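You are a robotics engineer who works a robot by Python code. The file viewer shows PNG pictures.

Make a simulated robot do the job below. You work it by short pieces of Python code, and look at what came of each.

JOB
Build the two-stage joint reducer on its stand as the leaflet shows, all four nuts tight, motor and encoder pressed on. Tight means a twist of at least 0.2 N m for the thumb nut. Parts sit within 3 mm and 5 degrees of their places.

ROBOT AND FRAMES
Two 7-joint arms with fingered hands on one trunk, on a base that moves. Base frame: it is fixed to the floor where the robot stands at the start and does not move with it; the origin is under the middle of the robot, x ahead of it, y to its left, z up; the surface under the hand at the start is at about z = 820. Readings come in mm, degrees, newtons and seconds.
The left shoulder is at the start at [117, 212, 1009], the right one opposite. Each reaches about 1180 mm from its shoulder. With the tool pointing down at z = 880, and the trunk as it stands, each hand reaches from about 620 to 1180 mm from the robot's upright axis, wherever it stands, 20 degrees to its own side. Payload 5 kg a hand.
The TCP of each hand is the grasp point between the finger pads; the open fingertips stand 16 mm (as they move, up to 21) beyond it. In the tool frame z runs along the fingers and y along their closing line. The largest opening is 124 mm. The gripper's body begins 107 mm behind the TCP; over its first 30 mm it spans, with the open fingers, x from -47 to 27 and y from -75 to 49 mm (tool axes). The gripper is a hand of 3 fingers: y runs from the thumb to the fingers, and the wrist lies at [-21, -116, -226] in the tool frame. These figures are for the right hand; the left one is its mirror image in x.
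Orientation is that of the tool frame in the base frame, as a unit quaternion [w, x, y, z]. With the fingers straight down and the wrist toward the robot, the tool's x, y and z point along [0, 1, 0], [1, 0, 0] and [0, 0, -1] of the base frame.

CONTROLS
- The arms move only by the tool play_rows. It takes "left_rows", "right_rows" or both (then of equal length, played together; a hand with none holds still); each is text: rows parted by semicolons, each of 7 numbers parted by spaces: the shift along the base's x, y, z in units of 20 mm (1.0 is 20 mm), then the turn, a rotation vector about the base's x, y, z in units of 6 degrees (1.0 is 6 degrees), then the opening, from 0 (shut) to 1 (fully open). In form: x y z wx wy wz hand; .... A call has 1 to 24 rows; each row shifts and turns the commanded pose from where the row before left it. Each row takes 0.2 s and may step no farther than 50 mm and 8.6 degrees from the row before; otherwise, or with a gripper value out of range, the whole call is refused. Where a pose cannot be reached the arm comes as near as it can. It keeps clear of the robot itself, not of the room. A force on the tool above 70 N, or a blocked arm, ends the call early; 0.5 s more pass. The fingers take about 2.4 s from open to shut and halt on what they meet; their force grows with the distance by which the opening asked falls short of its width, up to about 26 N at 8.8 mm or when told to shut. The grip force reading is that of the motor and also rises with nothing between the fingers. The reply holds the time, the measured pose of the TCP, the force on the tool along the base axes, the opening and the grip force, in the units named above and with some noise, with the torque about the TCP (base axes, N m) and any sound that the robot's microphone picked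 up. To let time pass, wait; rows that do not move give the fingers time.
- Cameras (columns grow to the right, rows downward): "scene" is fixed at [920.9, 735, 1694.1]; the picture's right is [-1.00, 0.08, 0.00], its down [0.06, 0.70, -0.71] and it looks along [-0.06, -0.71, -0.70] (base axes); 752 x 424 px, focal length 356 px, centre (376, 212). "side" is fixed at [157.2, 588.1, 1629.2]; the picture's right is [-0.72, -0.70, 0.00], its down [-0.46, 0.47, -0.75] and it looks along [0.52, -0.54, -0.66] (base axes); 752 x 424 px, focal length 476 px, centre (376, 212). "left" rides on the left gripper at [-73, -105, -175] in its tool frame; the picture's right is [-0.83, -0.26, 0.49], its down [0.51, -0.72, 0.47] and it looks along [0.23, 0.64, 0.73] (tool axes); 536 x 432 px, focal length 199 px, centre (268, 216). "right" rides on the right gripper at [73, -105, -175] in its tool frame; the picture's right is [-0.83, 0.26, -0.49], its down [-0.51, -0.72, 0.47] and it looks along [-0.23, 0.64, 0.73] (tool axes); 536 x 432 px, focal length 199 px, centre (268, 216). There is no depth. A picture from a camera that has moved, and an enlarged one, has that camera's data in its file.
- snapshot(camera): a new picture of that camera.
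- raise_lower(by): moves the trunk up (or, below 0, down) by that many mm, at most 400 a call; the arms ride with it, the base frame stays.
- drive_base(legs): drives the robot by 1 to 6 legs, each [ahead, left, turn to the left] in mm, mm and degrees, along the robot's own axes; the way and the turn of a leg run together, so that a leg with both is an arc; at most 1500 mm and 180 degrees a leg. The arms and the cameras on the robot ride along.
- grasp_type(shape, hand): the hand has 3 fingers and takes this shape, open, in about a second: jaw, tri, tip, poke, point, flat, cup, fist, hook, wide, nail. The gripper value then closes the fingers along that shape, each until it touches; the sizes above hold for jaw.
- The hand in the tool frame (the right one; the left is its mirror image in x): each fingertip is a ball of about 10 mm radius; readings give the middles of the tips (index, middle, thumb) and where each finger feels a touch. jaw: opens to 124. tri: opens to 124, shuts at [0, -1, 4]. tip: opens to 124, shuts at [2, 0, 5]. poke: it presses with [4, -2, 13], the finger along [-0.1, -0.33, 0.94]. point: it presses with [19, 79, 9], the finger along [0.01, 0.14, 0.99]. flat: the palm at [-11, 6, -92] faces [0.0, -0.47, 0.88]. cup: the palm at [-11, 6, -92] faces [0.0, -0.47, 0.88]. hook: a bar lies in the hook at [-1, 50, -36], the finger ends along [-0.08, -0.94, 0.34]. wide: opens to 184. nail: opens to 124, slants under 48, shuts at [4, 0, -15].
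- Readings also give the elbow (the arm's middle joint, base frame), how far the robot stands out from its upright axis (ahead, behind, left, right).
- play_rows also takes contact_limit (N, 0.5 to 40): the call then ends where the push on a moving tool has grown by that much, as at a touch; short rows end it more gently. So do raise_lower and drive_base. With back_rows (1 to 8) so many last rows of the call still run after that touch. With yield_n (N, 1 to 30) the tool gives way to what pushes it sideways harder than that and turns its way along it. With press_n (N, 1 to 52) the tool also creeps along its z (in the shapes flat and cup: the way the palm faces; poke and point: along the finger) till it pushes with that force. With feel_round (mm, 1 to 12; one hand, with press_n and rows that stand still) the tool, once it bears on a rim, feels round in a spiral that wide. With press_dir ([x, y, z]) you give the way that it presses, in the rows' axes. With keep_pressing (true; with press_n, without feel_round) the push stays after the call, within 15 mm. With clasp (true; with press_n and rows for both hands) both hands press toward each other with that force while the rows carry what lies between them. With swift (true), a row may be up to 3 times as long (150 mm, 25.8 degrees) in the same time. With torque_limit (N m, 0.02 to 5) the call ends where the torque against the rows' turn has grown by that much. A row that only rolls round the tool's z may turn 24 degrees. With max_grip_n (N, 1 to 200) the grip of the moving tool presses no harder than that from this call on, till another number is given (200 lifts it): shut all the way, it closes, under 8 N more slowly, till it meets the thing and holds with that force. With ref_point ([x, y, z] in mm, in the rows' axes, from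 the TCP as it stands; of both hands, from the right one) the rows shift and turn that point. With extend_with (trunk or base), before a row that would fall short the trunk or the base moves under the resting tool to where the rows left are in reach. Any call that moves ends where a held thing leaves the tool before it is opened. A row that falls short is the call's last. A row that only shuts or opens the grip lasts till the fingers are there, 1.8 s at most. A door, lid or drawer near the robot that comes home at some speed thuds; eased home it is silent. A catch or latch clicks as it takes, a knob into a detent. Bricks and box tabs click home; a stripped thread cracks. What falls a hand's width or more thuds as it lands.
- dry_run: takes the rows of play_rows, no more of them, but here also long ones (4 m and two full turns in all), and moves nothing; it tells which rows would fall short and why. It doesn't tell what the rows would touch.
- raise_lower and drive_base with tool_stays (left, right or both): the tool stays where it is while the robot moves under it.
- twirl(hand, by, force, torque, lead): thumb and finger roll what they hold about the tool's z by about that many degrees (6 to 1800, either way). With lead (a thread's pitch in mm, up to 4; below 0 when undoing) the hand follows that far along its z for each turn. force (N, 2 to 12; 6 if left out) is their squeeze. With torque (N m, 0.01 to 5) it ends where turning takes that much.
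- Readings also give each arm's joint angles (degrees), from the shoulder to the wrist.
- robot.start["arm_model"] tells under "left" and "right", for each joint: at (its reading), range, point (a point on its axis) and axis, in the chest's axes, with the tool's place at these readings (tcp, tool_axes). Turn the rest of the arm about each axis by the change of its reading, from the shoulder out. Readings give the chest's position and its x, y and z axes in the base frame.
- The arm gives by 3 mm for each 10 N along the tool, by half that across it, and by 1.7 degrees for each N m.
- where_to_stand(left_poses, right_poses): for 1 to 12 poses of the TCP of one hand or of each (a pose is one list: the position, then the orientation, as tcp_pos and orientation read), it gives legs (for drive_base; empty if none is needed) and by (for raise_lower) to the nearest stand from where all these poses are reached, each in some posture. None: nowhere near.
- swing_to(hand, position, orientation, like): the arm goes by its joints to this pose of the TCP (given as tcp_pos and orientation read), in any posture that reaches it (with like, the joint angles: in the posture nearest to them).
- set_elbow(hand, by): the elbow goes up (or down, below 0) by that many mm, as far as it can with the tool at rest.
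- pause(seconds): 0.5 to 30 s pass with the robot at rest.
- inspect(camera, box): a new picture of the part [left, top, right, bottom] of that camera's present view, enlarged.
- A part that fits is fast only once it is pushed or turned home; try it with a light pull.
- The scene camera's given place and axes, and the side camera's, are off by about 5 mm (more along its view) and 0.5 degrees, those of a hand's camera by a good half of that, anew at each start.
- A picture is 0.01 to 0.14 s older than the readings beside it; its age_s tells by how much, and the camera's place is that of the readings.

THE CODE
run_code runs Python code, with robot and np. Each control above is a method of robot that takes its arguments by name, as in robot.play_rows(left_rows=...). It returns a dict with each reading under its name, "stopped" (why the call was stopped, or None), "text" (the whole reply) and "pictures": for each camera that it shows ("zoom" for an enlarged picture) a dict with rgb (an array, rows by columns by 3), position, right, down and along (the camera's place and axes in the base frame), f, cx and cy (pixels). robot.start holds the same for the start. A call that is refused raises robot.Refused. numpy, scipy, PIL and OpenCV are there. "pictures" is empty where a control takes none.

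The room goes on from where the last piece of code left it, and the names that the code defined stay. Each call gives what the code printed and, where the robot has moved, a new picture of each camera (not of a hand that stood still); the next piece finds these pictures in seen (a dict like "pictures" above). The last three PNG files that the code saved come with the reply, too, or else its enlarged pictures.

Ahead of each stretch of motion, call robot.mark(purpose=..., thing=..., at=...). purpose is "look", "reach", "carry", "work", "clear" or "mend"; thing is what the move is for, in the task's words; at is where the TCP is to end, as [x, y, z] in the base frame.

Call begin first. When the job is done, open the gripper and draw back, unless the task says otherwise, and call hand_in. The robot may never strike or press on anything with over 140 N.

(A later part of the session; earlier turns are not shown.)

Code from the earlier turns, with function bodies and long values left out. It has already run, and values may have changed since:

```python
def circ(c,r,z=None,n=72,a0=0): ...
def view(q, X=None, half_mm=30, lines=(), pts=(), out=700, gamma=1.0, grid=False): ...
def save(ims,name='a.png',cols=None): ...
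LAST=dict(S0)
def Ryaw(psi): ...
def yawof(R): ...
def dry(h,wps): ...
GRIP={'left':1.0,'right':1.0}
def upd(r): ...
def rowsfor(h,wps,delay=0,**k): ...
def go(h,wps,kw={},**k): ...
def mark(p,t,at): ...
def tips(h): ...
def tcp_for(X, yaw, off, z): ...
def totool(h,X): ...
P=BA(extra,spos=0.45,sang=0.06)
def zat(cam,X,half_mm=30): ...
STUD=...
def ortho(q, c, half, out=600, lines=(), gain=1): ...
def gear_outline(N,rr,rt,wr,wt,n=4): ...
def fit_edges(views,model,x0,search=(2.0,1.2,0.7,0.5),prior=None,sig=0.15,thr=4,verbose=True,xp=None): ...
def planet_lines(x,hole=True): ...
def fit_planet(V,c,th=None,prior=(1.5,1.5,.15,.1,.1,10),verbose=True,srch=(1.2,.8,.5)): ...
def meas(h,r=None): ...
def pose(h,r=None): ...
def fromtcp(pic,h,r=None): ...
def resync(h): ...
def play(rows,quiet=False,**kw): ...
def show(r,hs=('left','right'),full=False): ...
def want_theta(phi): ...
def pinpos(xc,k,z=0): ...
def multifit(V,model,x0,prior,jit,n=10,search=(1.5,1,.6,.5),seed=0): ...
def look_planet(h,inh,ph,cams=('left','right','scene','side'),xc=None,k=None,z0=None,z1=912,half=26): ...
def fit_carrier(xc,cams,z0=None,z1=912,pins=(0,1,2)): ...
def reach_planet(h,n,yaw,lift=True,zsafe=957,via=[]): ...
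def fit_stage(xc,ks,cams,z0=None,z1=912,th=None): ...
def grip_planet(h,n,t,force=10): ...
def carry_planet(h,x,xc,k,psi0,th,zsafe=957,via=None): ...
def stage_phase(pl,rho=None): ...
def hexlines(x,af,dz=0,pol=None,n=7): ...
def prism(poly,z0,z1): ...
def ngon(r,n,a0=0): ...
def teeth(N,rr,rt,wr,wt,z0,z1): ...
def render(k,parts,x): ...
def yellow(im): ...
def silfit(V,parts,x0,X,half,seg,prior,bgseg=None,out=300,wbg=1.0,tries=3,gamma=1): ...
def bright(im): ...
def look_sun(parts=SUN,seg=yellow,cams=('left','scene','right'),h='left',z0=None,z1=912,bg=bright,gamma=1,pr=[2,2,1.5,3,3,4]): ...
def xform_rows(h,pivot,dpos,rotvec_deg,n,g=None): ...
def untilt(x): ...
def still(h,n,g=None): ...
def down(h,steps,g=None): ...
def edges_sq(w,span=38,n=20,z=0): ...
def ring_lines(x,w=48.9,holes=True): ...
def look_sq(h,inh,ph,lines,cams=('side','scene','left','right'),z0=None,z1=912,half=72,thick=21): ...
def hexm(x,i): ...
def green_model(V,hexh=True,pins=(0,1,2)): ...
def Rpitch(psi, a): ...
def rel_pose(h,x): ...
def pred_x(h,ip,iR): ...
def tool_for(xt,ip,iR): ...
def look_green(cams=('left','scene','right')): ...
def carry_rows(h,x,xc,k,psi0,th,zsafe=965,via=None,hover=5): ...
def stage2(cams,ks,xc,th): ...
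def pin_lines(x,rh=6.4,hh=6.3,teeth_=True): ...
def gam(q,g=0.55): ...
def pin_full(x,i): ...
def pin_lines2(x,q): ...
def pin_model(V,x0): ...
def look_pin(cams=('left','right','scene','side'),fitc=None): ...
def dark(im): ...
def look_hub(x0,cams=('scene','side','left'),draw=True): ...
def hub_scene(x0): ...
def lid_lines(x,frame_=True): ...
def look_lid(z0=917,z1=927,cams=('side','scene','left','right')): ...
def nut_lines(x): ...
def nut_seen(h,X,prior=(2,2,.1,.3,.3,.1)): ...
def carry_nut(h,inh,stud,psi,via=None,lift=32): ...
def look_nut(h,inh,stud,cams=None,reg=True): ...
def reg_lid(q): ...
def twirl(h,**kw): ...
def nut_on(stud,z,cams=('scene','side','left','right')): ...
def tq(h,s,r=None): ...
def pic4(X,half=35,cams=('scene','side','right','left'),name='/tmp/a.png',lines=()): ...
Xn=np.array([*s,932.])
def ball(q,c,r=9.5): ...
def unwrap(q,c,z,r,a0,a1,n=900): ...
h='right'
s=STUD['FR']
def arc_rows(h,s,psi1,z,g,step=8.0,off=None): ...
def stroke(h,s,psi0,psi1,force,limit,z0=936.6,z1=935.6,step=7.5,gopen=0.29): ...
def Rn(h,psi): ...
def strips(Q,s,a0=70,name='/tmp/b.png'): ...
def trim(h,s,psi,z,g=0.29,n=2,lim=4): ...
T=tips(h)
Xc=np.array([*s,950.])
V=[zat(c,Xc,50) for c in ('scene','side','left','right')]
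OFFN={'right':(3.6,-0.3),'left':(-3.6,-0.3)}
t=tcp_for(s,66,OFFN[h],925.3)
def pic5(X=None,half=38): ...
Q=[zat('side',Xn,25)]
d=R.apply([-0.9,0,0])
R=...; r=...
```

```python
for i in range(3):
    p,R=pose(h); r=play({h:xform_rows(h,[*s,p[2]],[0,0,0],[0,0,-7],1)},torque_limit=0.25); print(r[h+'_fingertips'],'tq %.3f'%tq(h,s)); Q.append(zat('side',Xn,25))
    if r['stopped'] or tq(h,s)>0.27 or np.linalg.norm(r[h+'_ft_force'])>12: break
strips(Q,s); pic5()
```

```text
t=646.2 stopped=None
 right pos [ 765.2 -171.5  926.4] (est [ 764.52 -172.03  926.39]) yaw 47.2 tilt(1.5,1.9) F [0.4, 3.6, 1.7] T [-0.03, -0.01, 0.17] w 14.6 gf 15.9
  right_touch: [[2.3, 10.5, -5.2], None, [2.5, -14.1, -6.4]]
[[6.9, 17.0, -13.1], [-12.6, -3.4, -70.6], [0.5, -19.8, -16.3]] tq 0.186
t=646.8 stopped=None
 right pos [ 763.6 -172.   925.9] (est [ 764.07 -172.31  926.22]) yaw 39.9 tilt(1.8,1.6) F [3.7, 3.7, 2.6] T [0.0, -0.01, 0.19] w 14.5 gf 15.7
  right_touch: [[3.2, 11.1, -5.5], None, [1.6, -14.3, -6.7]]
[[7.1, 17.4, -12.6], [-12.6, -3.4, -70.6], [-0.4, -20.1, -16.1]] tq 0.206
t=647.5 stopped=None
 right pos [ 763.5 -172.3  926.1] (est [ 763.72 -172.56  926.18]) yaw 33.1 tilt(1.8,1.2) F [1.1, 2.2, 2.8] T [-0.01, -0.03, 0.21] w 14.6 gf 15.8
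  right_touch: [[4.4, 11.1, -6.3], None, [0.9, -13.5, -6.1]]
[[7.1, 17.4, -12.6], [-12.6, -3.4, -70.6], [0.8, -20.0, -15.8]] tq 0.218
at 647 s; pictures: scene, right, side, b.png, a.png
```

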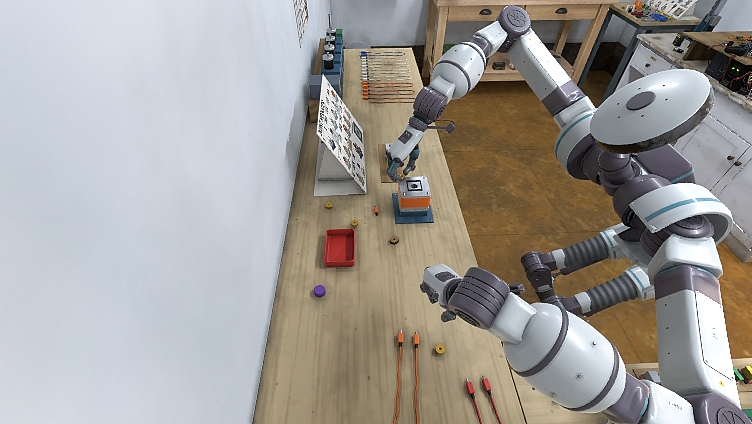

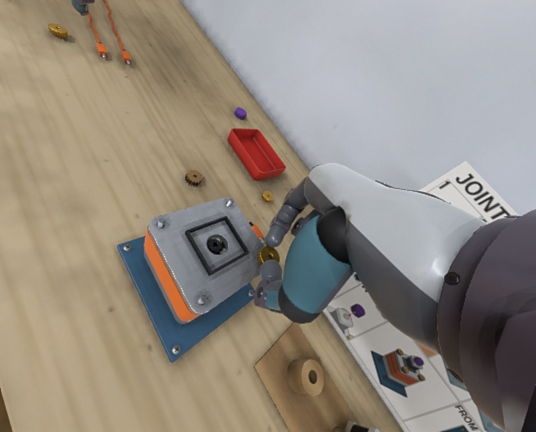

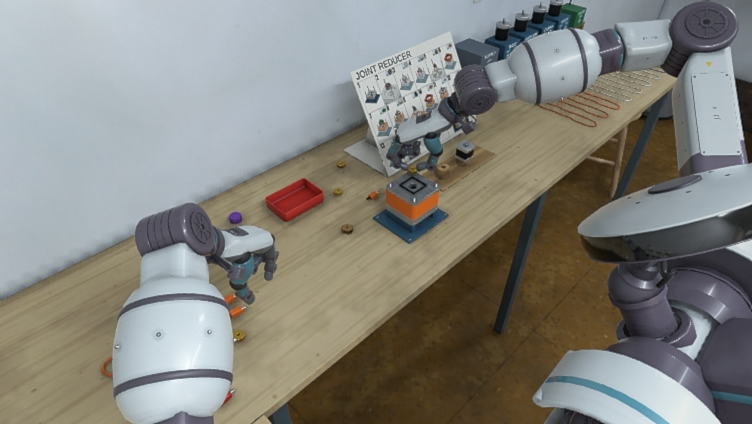

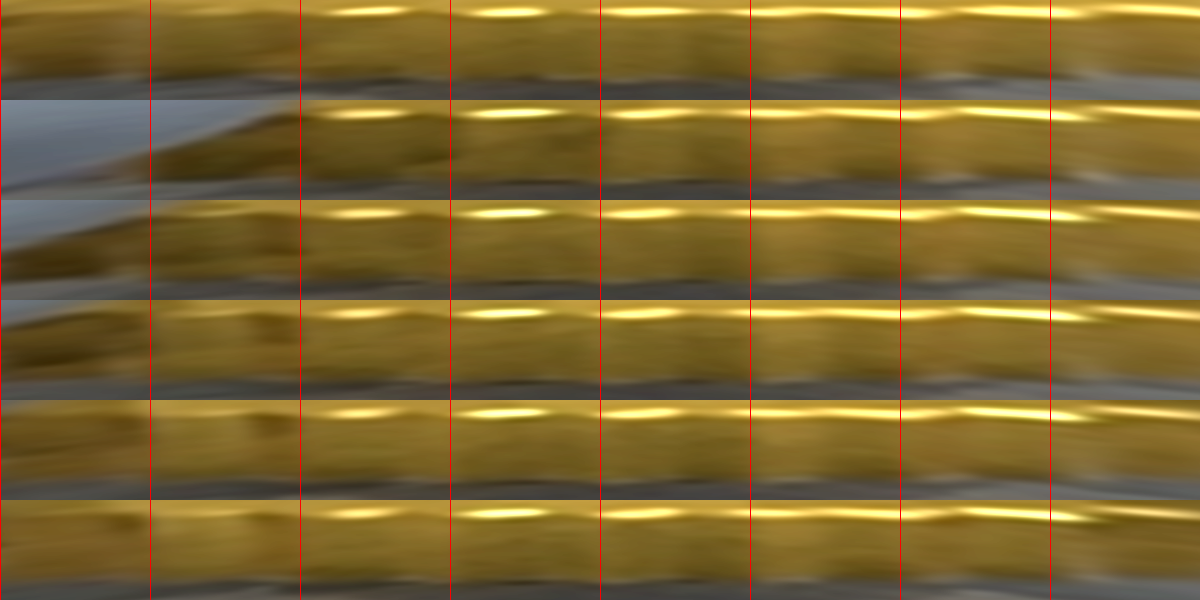

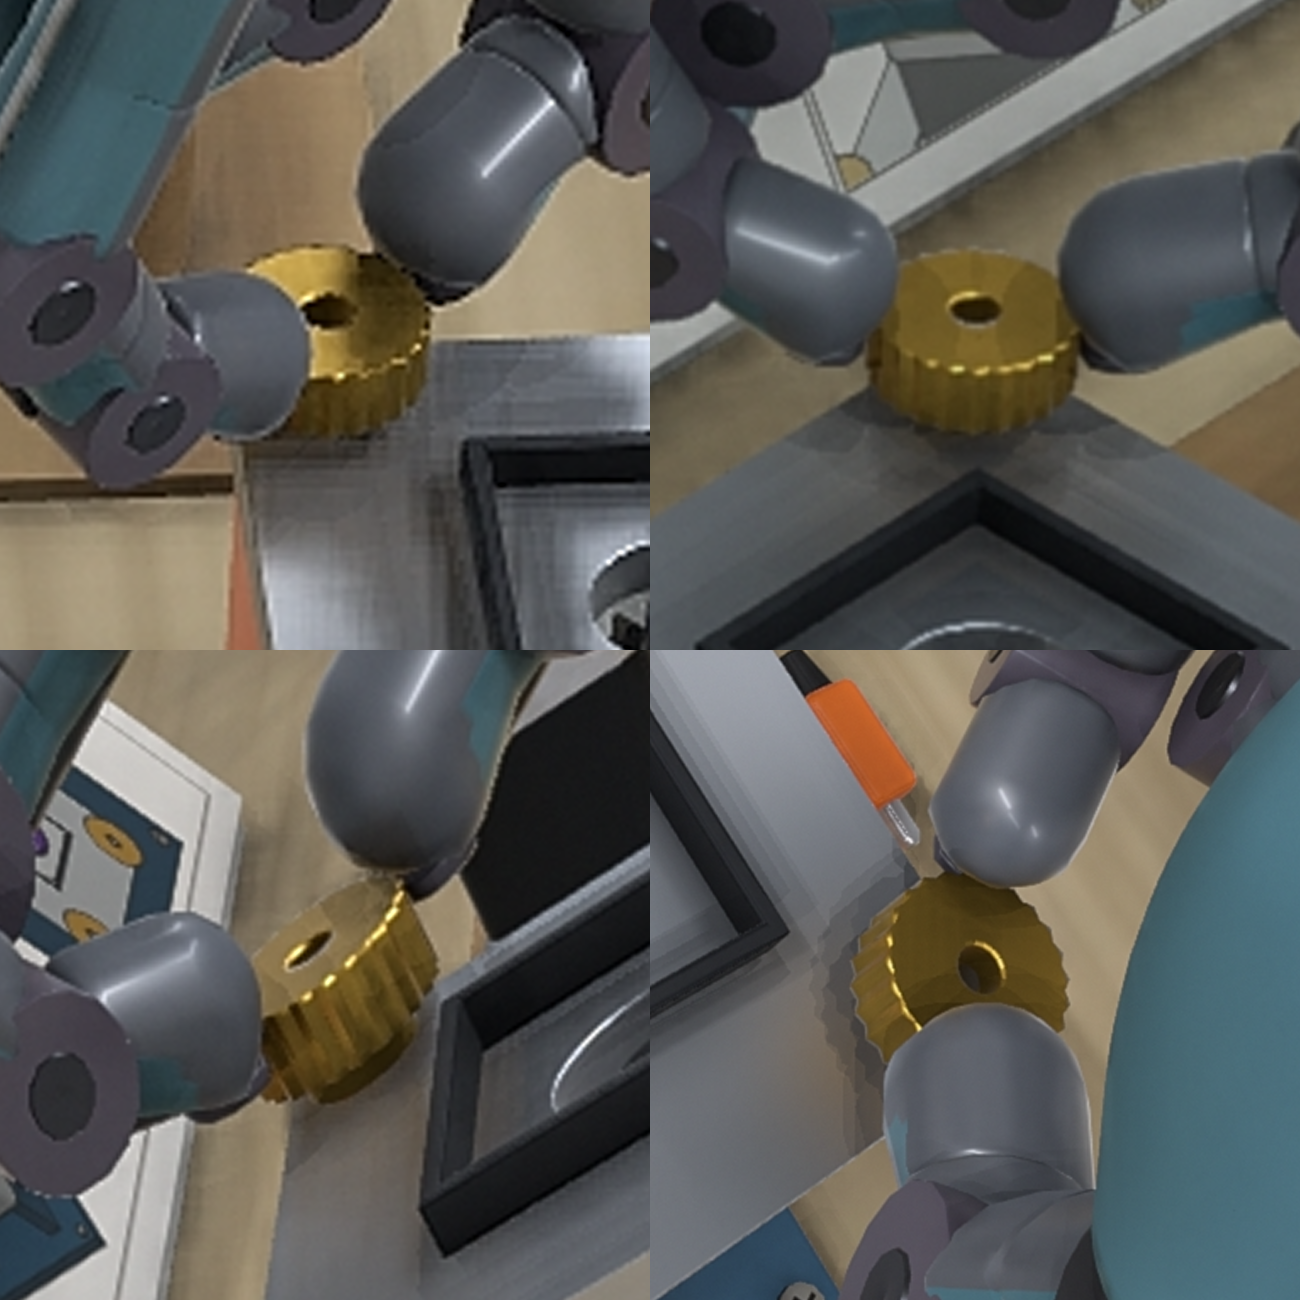

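```python
r=play({h:still(h,4,0.0)},max_grip_n=24); print(r[h+'_fingertips'],'tq %.3f'%tq(h,s)); Q=[Q[-1],zat('side',Xn,25)]
for i in range(3):
    if np.linalg.norm(r[h+'_ft_force'])>12: break
    p,R=pose(h); r=play({h:xform_rows(h,[*s,p[2]],[0,0,0],[0,0,-7],1)},torque_limit=0.2); print(r[h+'_fingertips'],'tq %.3f'%tq(h,s)); Q.append(zat('side',Xn,25))
    if r['stopped'] or tq(h,s)>0.29: break
strips(Q,s); pic5()
```

```text
t=648.4 stopped=None
 right pos [ 765.4 -174.2  926. ] (est [ 764.31 -173.14  926.11]) yaw 33.0 tilt(1.8,1.1) F [2.5, -0.8, 2.4] T [0.02, -0.01, 0.11] w 14.6 gf 23.6
  right_mean force: [2.66, 0.16, 2.08]
  right_touch: [[5.9, 11.7, -5.3], None, [1.9, -13.7, -5.7]]
[[6.6, 17.8, -14.0], [-12.6, -3.4, -70.6], [2.1, -19.8, -15.3]] tq 0.115
t=649.1 stopped=None
 right pos [ 765.  -172.8  926.2] (est [ 764.33 -173.29  926.14]) yaw 26.1 tilt(2.1,1.1) F [3.8, 2.2, 2.6] T [0.0, 0.02, 0.31] w 14.6 gf 24.0
  right_touch: [[2.0, 10.4, -6.2], None, [0.3, -13.3, -6.1]]
[[6.6, 17.8, -14.0], [-12.6, -3.4, -70.6], [0.9, -20.1, -15.7]] tq 0.328
at 649 s; pictures: scene, right, side, b.png, a.png
```

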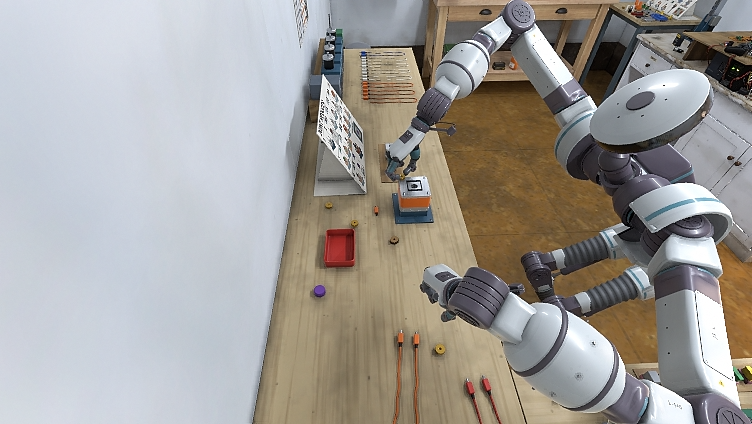

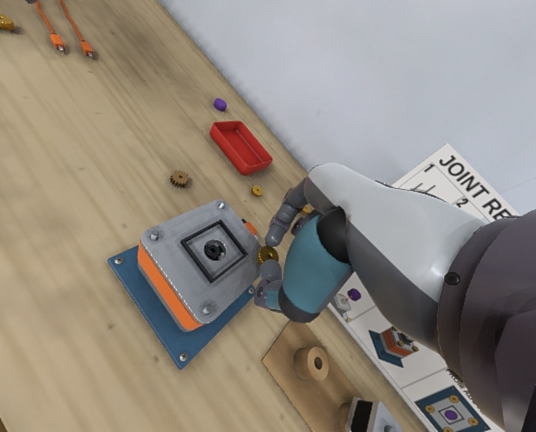

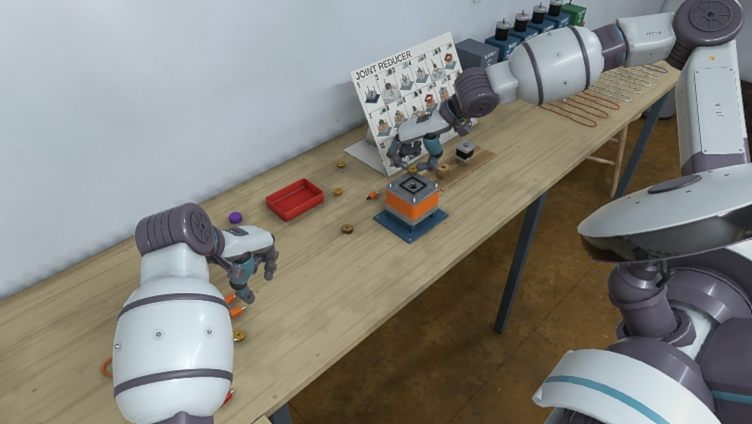

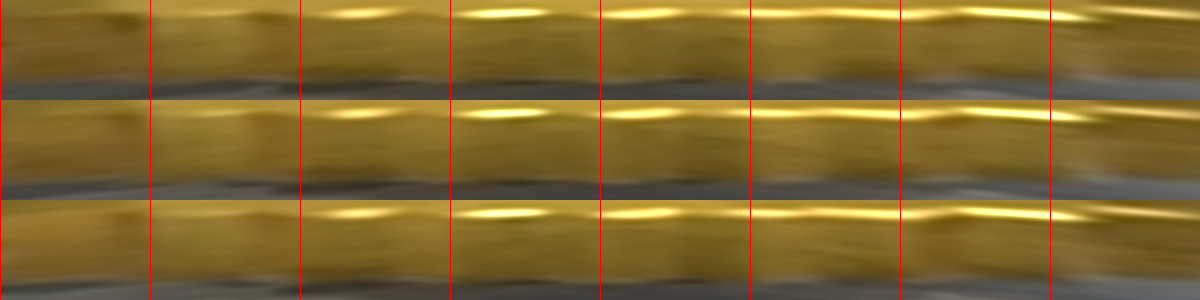

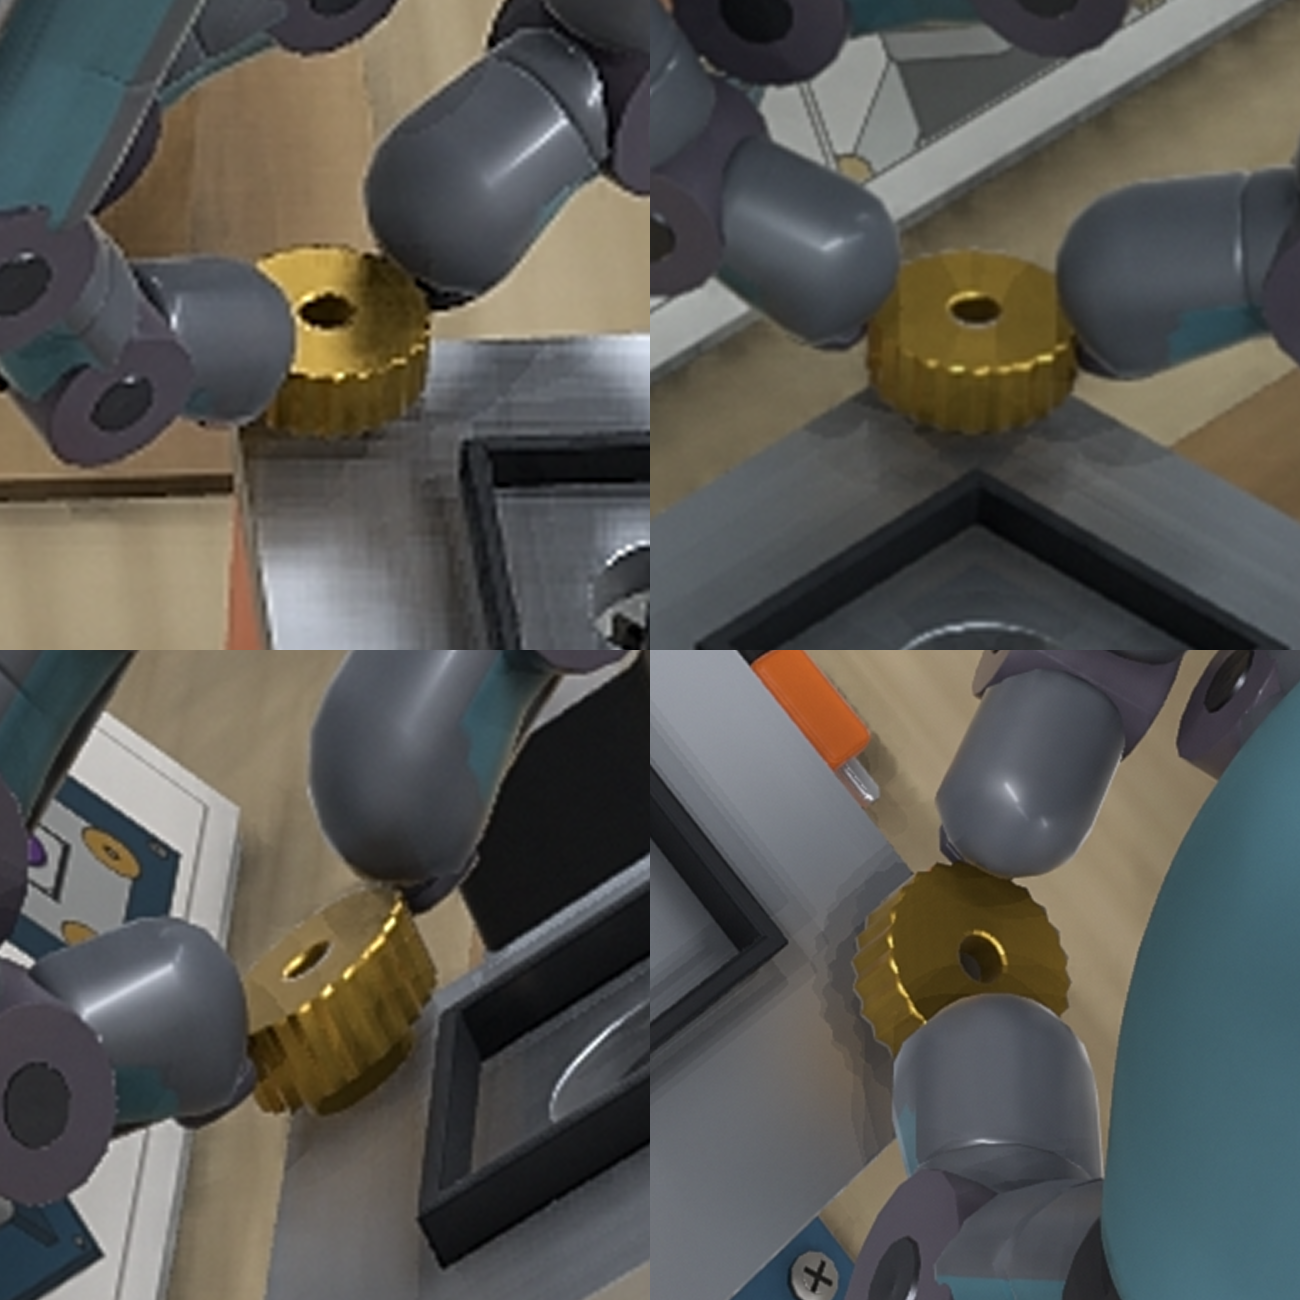

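```python
PH={'FR':[(649,Q[-1])]}
q=zat('scene',np.array([950,-60,825.]),170); q2=zat('side',np.array([950,-60,825.]),170)
c=np.array([950,-70,821.])
save([ortho(q,c,170,700,[circ([*P['nut3'][:2],0],55),circ([*P['nut2'][:2],0],55)]),ortho(q2,c,170,700,[circ([*P['nut3'][:2],0],55),circ([*P['nut2'][:2],0],55)])],'/tmp/a.png')
print(P['nut3'],P['nut2'],P['nut1'])
dry('right',[((760,-172,965),26),((900,-70,900),15),((926,-68,824.4),10),((926,-68,870),10),((690,-92,968),43),((688,-92,930),43)])
```

```text
[926.84 -65.05 832.94] [1013.11 -157.29  832.94] [731.21 379.49 832.94]
at 649 s; pictures: scene, side, a.png
```

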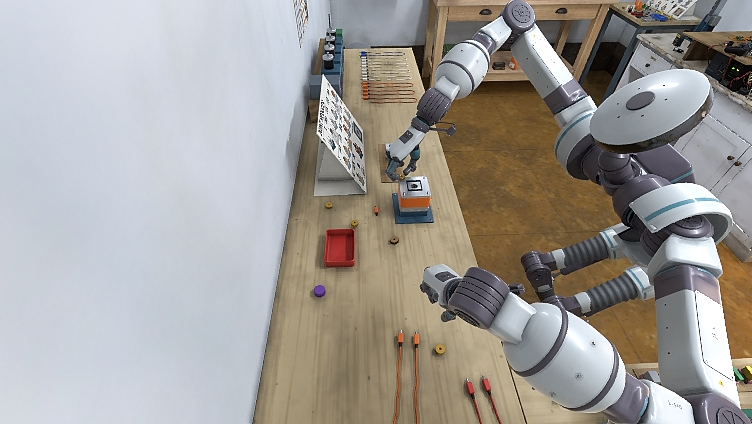

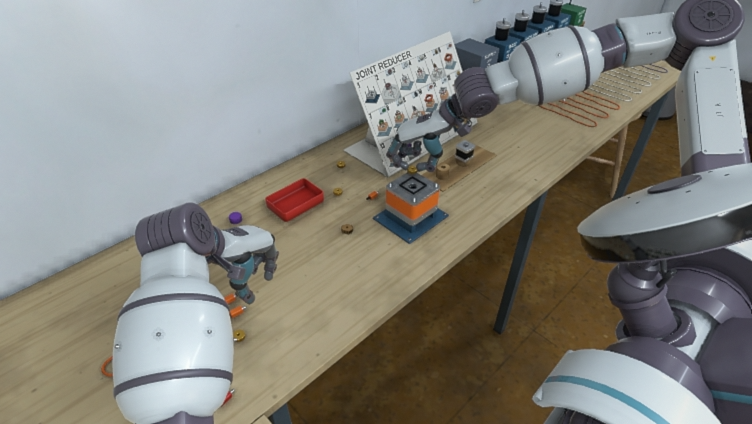

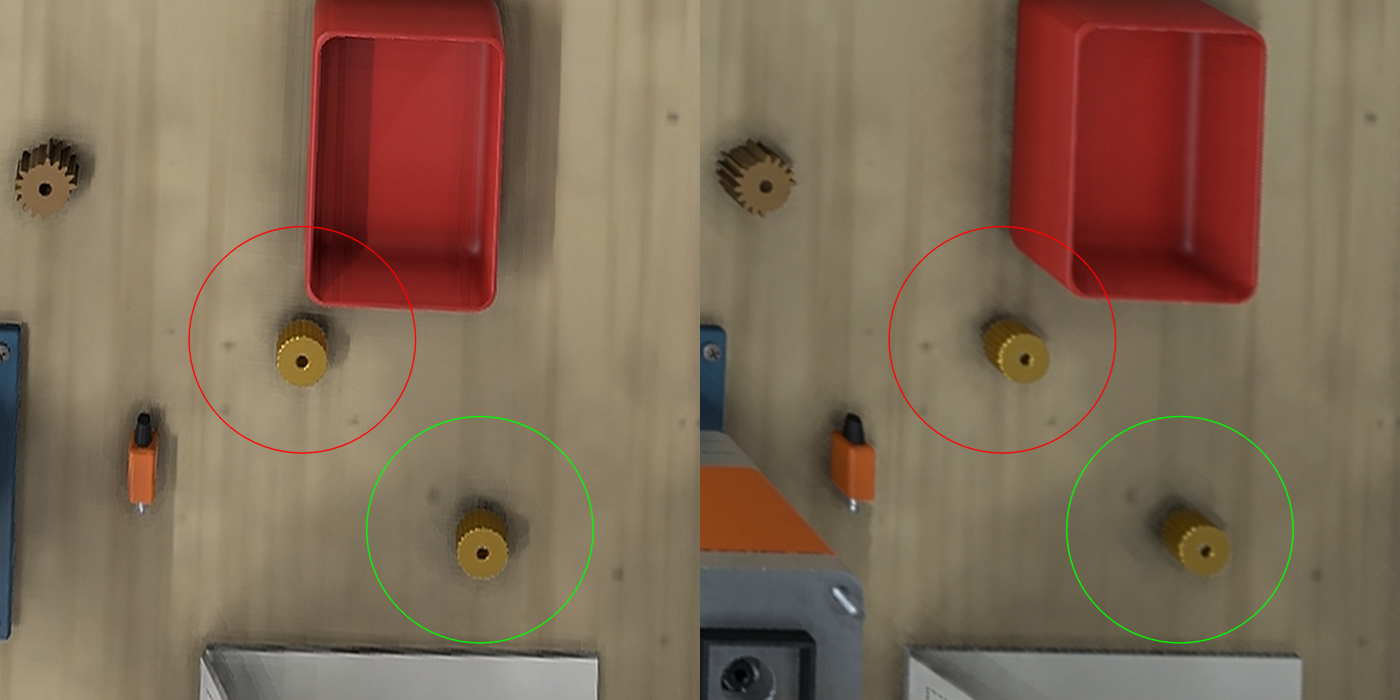

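```python
h='right'
mark('clear','thumb nut',[765,-173,950])
r=play({h:still(h,1,0.27)},max_grip_n=10)
N3=np.array(P['nut3'][:3]); t=tcp_for(N3,15,(3.6,-1.0),824.6)
mark('reach','thumb nut',t)
p,R=pose(h)
r=go(h,[(p+[0,0,30],None),([880,-100,935],Rn(h,17)),([t[0],t[1],880],Rn(h,15)),([t[0],t[1],834],None)],rad=30,vend=5)
print(r[h+'_fingertips'])
x=nut_seen(h,N3)
q=zat('side',Xn,25); PH['FR'].append((LAST['time_s'],q)); strips([k for _,k in PH['FR']],STUD['FR'])
```

```text
t=651.5 stopped=None
 right pos [ 765.4 -173.1  926.3] (est [ 764.71 -173.22  926.2 ]) yaw 26.5 tilt(2.1,1.2) F [0.2, 1.7, 0.9] T [0.02, 0.01, 0.02] w 33.3 gf 0.1
  right_mean force: [0.27, -0.17, 0.42]
t=653.5 stopped=None
 right pos [926.9 -68.6 835.7] (est [928.1  -68.38 834.6 ]) yaw 14.6 tilt(1.7,0.1) F [-0.4, 0.3, -0.2] T [0.0, 0.0, -0.03] w 33.3 gf 0.1
[[4.1, 26.2, -14.5], [-13.4, -4.0, -57.3], [2.6, -28.3, -15.8]]
fit [927.48 -64.86 832.92   0.47  -0.06   0.  ] inliers 77
seen [3.57 0.25 1.67] BA [ 3.55 -0.41  1.63] [[4.1, 26.2, -14.5], [-13.4, -4.0, -57.3], [2.6, -28.3, -15.8]]
at 654 s; pictures: scene, right, side, c.png, b.png
```

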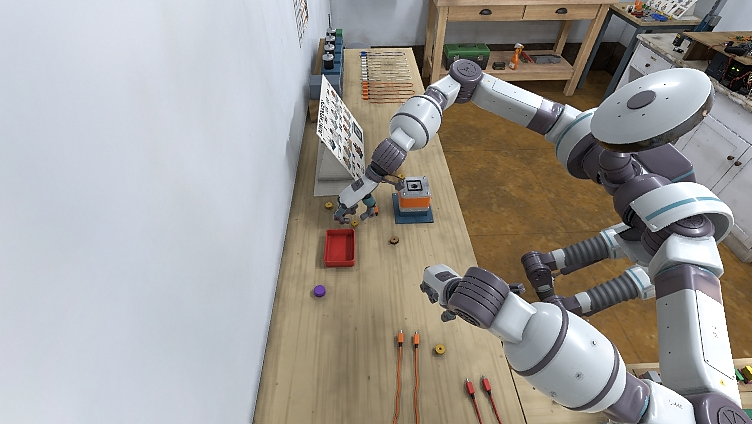

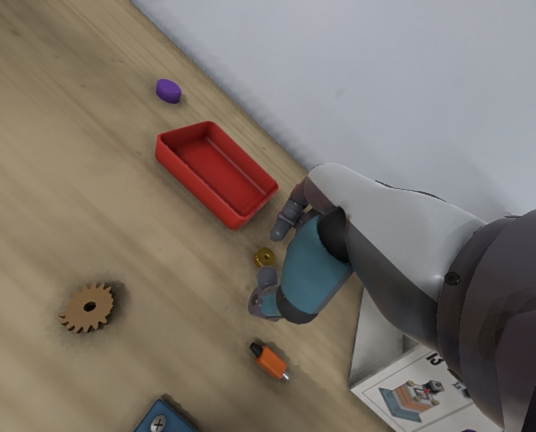

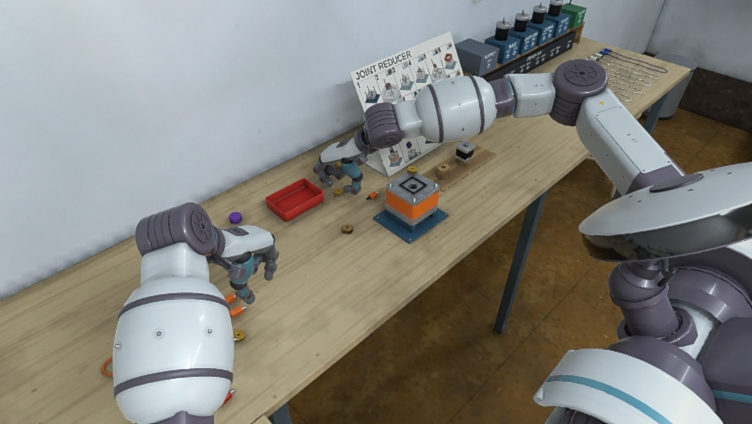

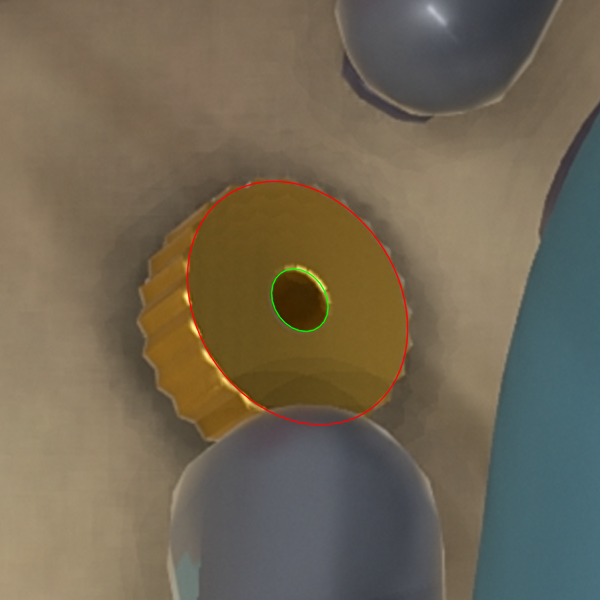

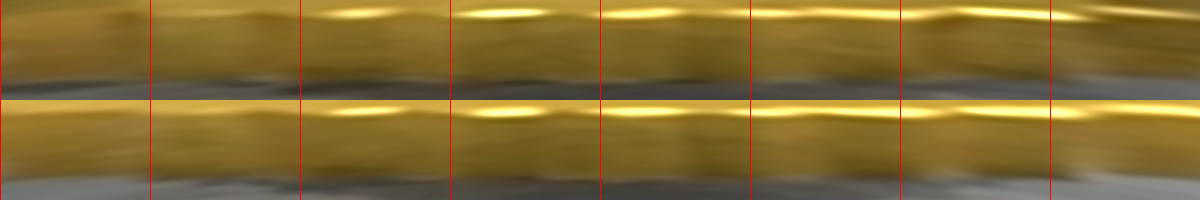

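```python
p,R=pose(h); e=totool(h,x[:3]); d=R.apply([e[0]-3.6,e[1]+1.2,0]); t=np.r_[p[:2]+d[:2],824.4]
r=go(h,[(t,Rn(h,15),0.26)],kw=dict(contact_limit=3),vmax=5,acc=5,vend=3)
x=nut_seen(h,N3); e=totool(h,x[:3])
if not r['stopped'] and abs(e[0]-3.6)<2.2:
    r=play({h:still(h,1,0.0)+still(h,1,0.0)},max_grip_n=10); print(r[h+'_fingertips'])
    x=nut_seen(h,N3)
pic5(N3-[0,0,3])
```

```text
t=654.4 stopped=None
 right pos [928.  -67.1 823.4] (est [928.98 -67.71 824.05]) yaw 14.6 tilt(1.7,0.5) F [-0.6, -0.2, 0.8] T [0.01, 0.04, -0.02] w 33.3 gf 0.0
fit [926.88 -63.69 832.93   0.36   0.05   0.  ] inliers 73
seen [ 4.42 -0.72 -8.91] BA [ 3.12 -1.1  -8.93] [[4.1, 26.2, -14.5], [-13.4, -4.0, -57.3], [2.9, -27.4, -15.6]]
t=656.3 stopped=None
 right pos [929.  -68.6 824.9] (est [928.99 -68.02 824.35]) yaw 14.6 tilt(1.7,0.5) F [1.2, -0.1, 1.2] T [0.02, 0.0, -0.01] w 15.0 gf 9.8
  right_mean force: [0.24, -0.09, 0.54]
  right_touch: [[1.3, 10.5, -5.8], None, [1.3, -15.1, -5.5]]
[[6.0, 15.9, -14.0], [-13.4, -3.9, -66.8], [2.7, -22.2, -16.2]]
fit [924.89 -64.89 832.95  -0.04   0.11  -0.  ] inliers 59
seen [ 4.07 -2.9  -8.7 ] BA [ 3.43 -1.05 -8.63] [[6.0, 15.9, -14.0], [-13.4, -3.9, -66.8], [2.7, -22.2, -16.2]]
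at 656 s; pictures: scene, right, side, c.png, a.png
```

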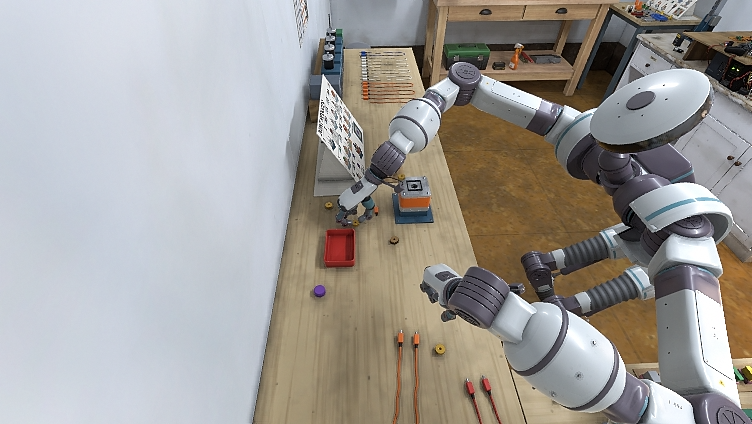

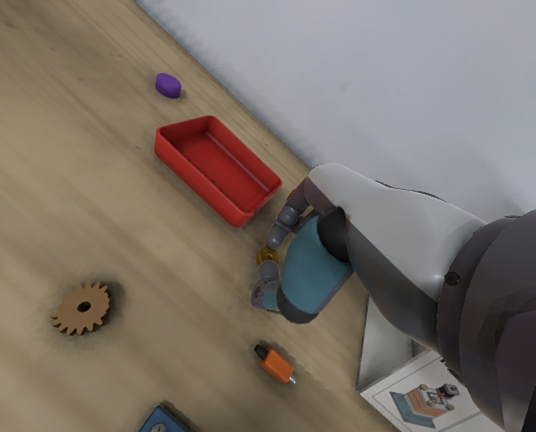

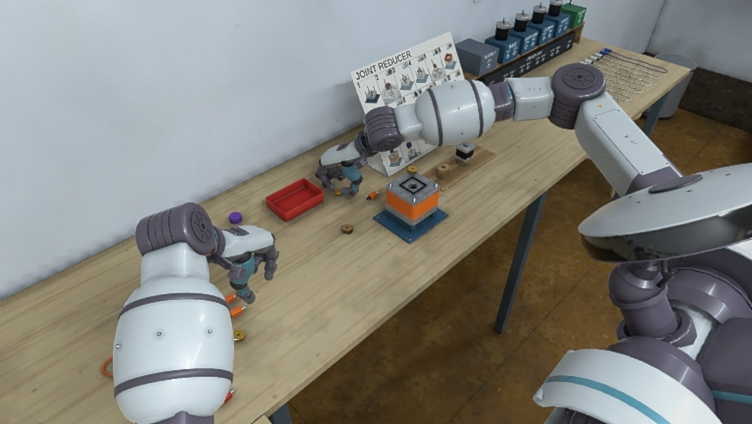

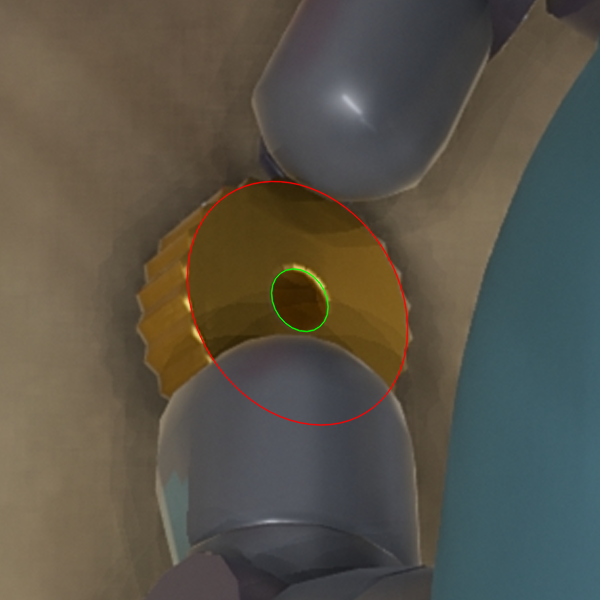

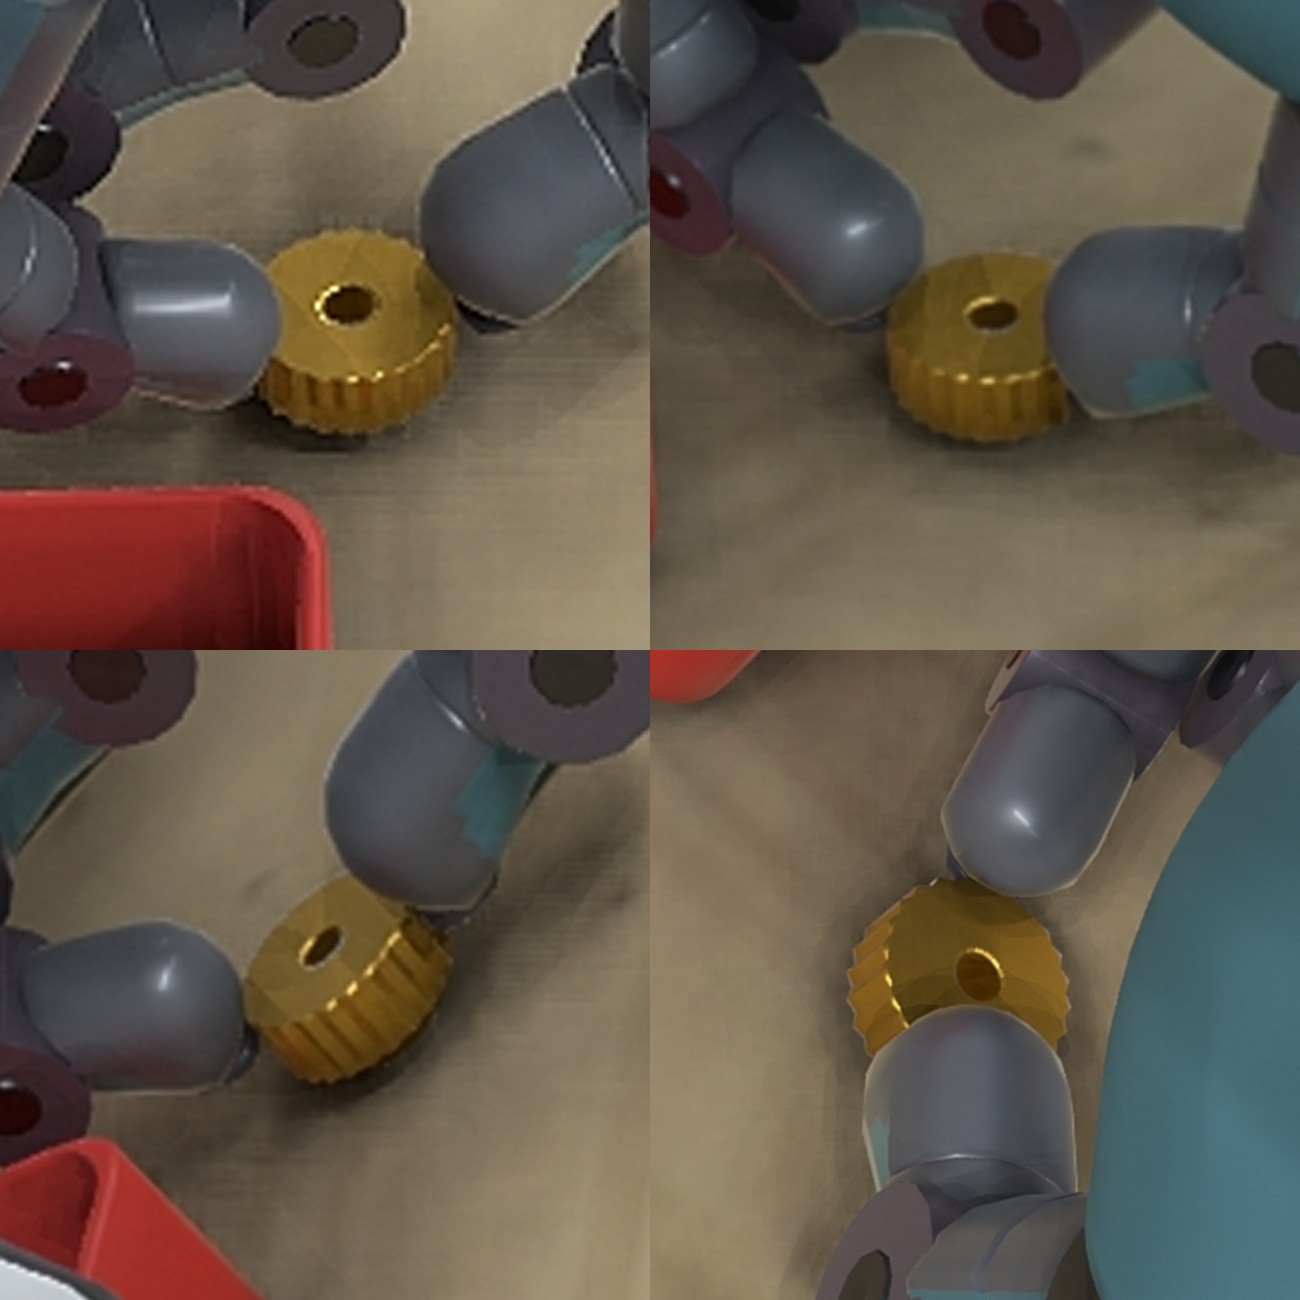

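```python
inh=totool(h,x[:3]); print(inh)
def carry_nut2(h,inh,stud,psi,via=None,lift=32):
    s=STUD[stud]; R1=Rn(h,psi); t=np.array([*s,947.])-R1.apply(inh); p,R=pose(h)
    mark('carry','thumb nut',t-[0,0,8]); d=t[:2]-p[:2]; L=np.linalg.norm(d); u=d/L
    wps=[(p+[0,0,lift],None)]+(via or [([*(t[:2]-u*min(125,L*.6)),958],Rn(h,psi+(yawof(R)-psi)*.3))])+[([t[0],t[1],958],R1),(t+[0,0,1.5],R1)]
    rows=rowsfor(h,wps,rad=20,vend=4,vmax=40,acc=12)
    r=play({h:rows})
    if not r['stopped']: r=play({h:down(h,[1.5])},contact_limit=3)
    return r
r=carry_nut2(h,inh,'NL',43); print(r[h+'_fingertips'])
x,V,bot=look_nut(h,inh,'NL')
```

```text
[ 4.07 -2.9  -8.7 ]
t=659.1 stopped=None
 right pos [690.4 -91.7 940.3] (est [690.5  -91.11 940.05]) yaw 42.8 tilt(1.6,1.3) F [0.6, 0.4, -0.3] T [0.03, 0.01, 0.01] w 13.8 gf 10.1
  right_touch: [[0.3, 10.6, -6.4], None, [0.1, -15.5, -6.3]]
t=659.6 stopped=None
 right pos [689.7 -91.4 936.6] (est [690.22 -91.21 937.86]) yaw 42.8 tilt(1.6,1.3) F [-0.4, -0.6, -0.3] T [0.01, -0.01, 0.02] w 13.8 gf 10.3
  right_touch: [[1.0, 10.1, -5.9], None, [1.2, -14.7, -5.7]]
[[5.3, 15.5, -12.4], [-12.6, -4.0, -71.3], [2.7, -22.2, -16.2]]
reg right [ 0.55 -0.01 -0.24] 51
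reg left [ 0.52 -0.72 -0.45] 94
fit [685.49 -90.2  944.35  -0.63   1.39   0.  ] inliers 152
bottom [685.63 -90.51 931.35] to stud [-0.19  0.51] in hand [ 3.96 -2.54 -6.59]
at 660 s; pictures: scene, right, side, c.png
```

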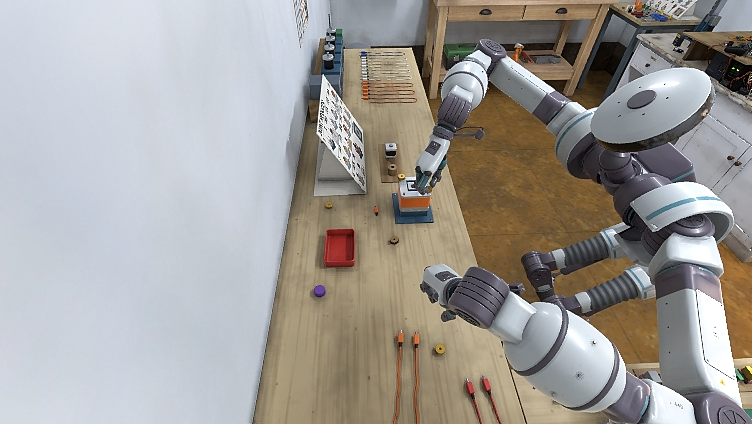

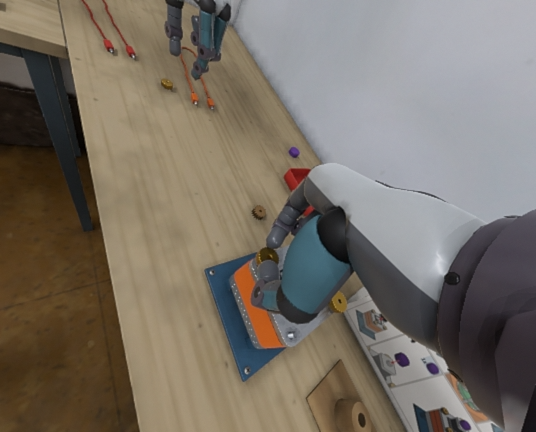

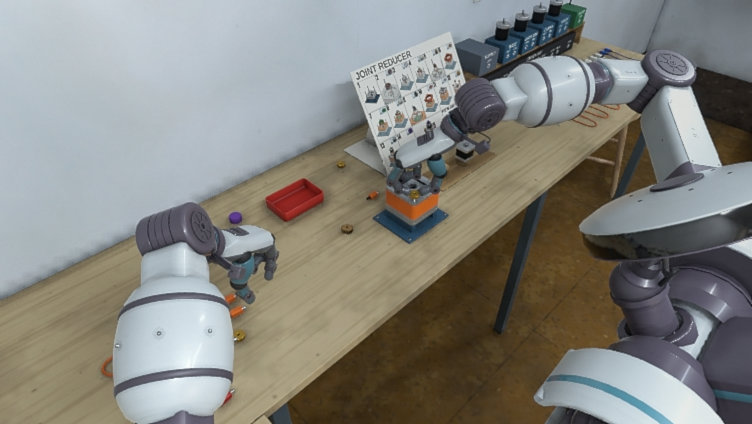

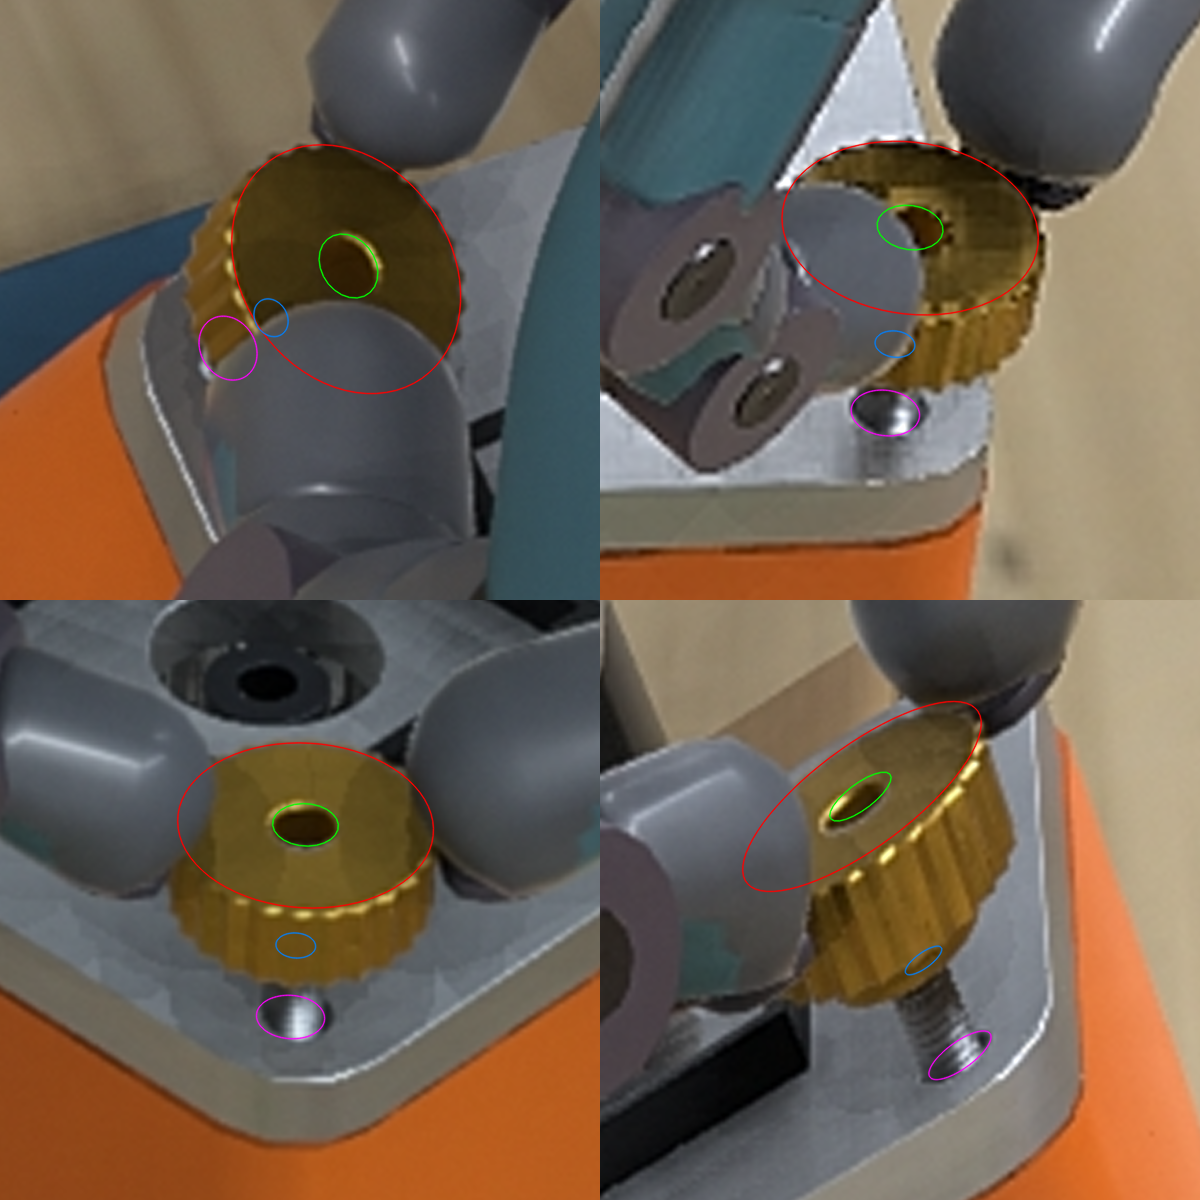

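```python
s=STUD['NL']; Xn=np.array([*s,932.]); e=s-bot[:2]
rows=[[e[0]/20*.6,e[1]/20*.6,-0.5/20,0,0,0,0]]+down(h,[1]*9)
r=play({h:rows},contact_limit=2.5); print(r[h+'_fingertips'])
x=nut_on('NL',938.2); print('in hand',totool(h,x[:3]))
```

```text
t=661.5 stopped=stopped in row 7 (right hand): the force on the tool changed by as much as was asked; the commanded pose now lies on the row's line, as far along as the tool got
 right pos [691.5 -90.9 931.5] (est [691.5 -90.9 931.5]) yaw 42.8 tilt(1.6,1.3) F [1.0, 1.1, -0.8] T [0.0, 0.02, 0.0] w 13.8 gf 9.7
  right_touch: [[0.7, 10.8, -4.1], None, [1.0, -15.0, -6.8]]
  stopped in row 7 (right hand): the force on the tool changed by as much as was asked; the commanded pose now lies on the row's line, as far along as the tool got
[[5.3, 15.5, -12.4], [-12.6, -4.0, -71.3], [2.7, -22.2, -16.2]]
reg left [ 0.69 -1.56 -0.72] 98
reg right [-1.01 -0.18 -0.15] 51
fit [685.71 -90.21 938.42   1.58   0.05   0.  ] inliers 147
nut top 938.4249369301637 gap 4.382026268000914
in hand [ 4.43 -3.53 -7.06]
at 661 s; pictures: scene, right, side, c.png
```

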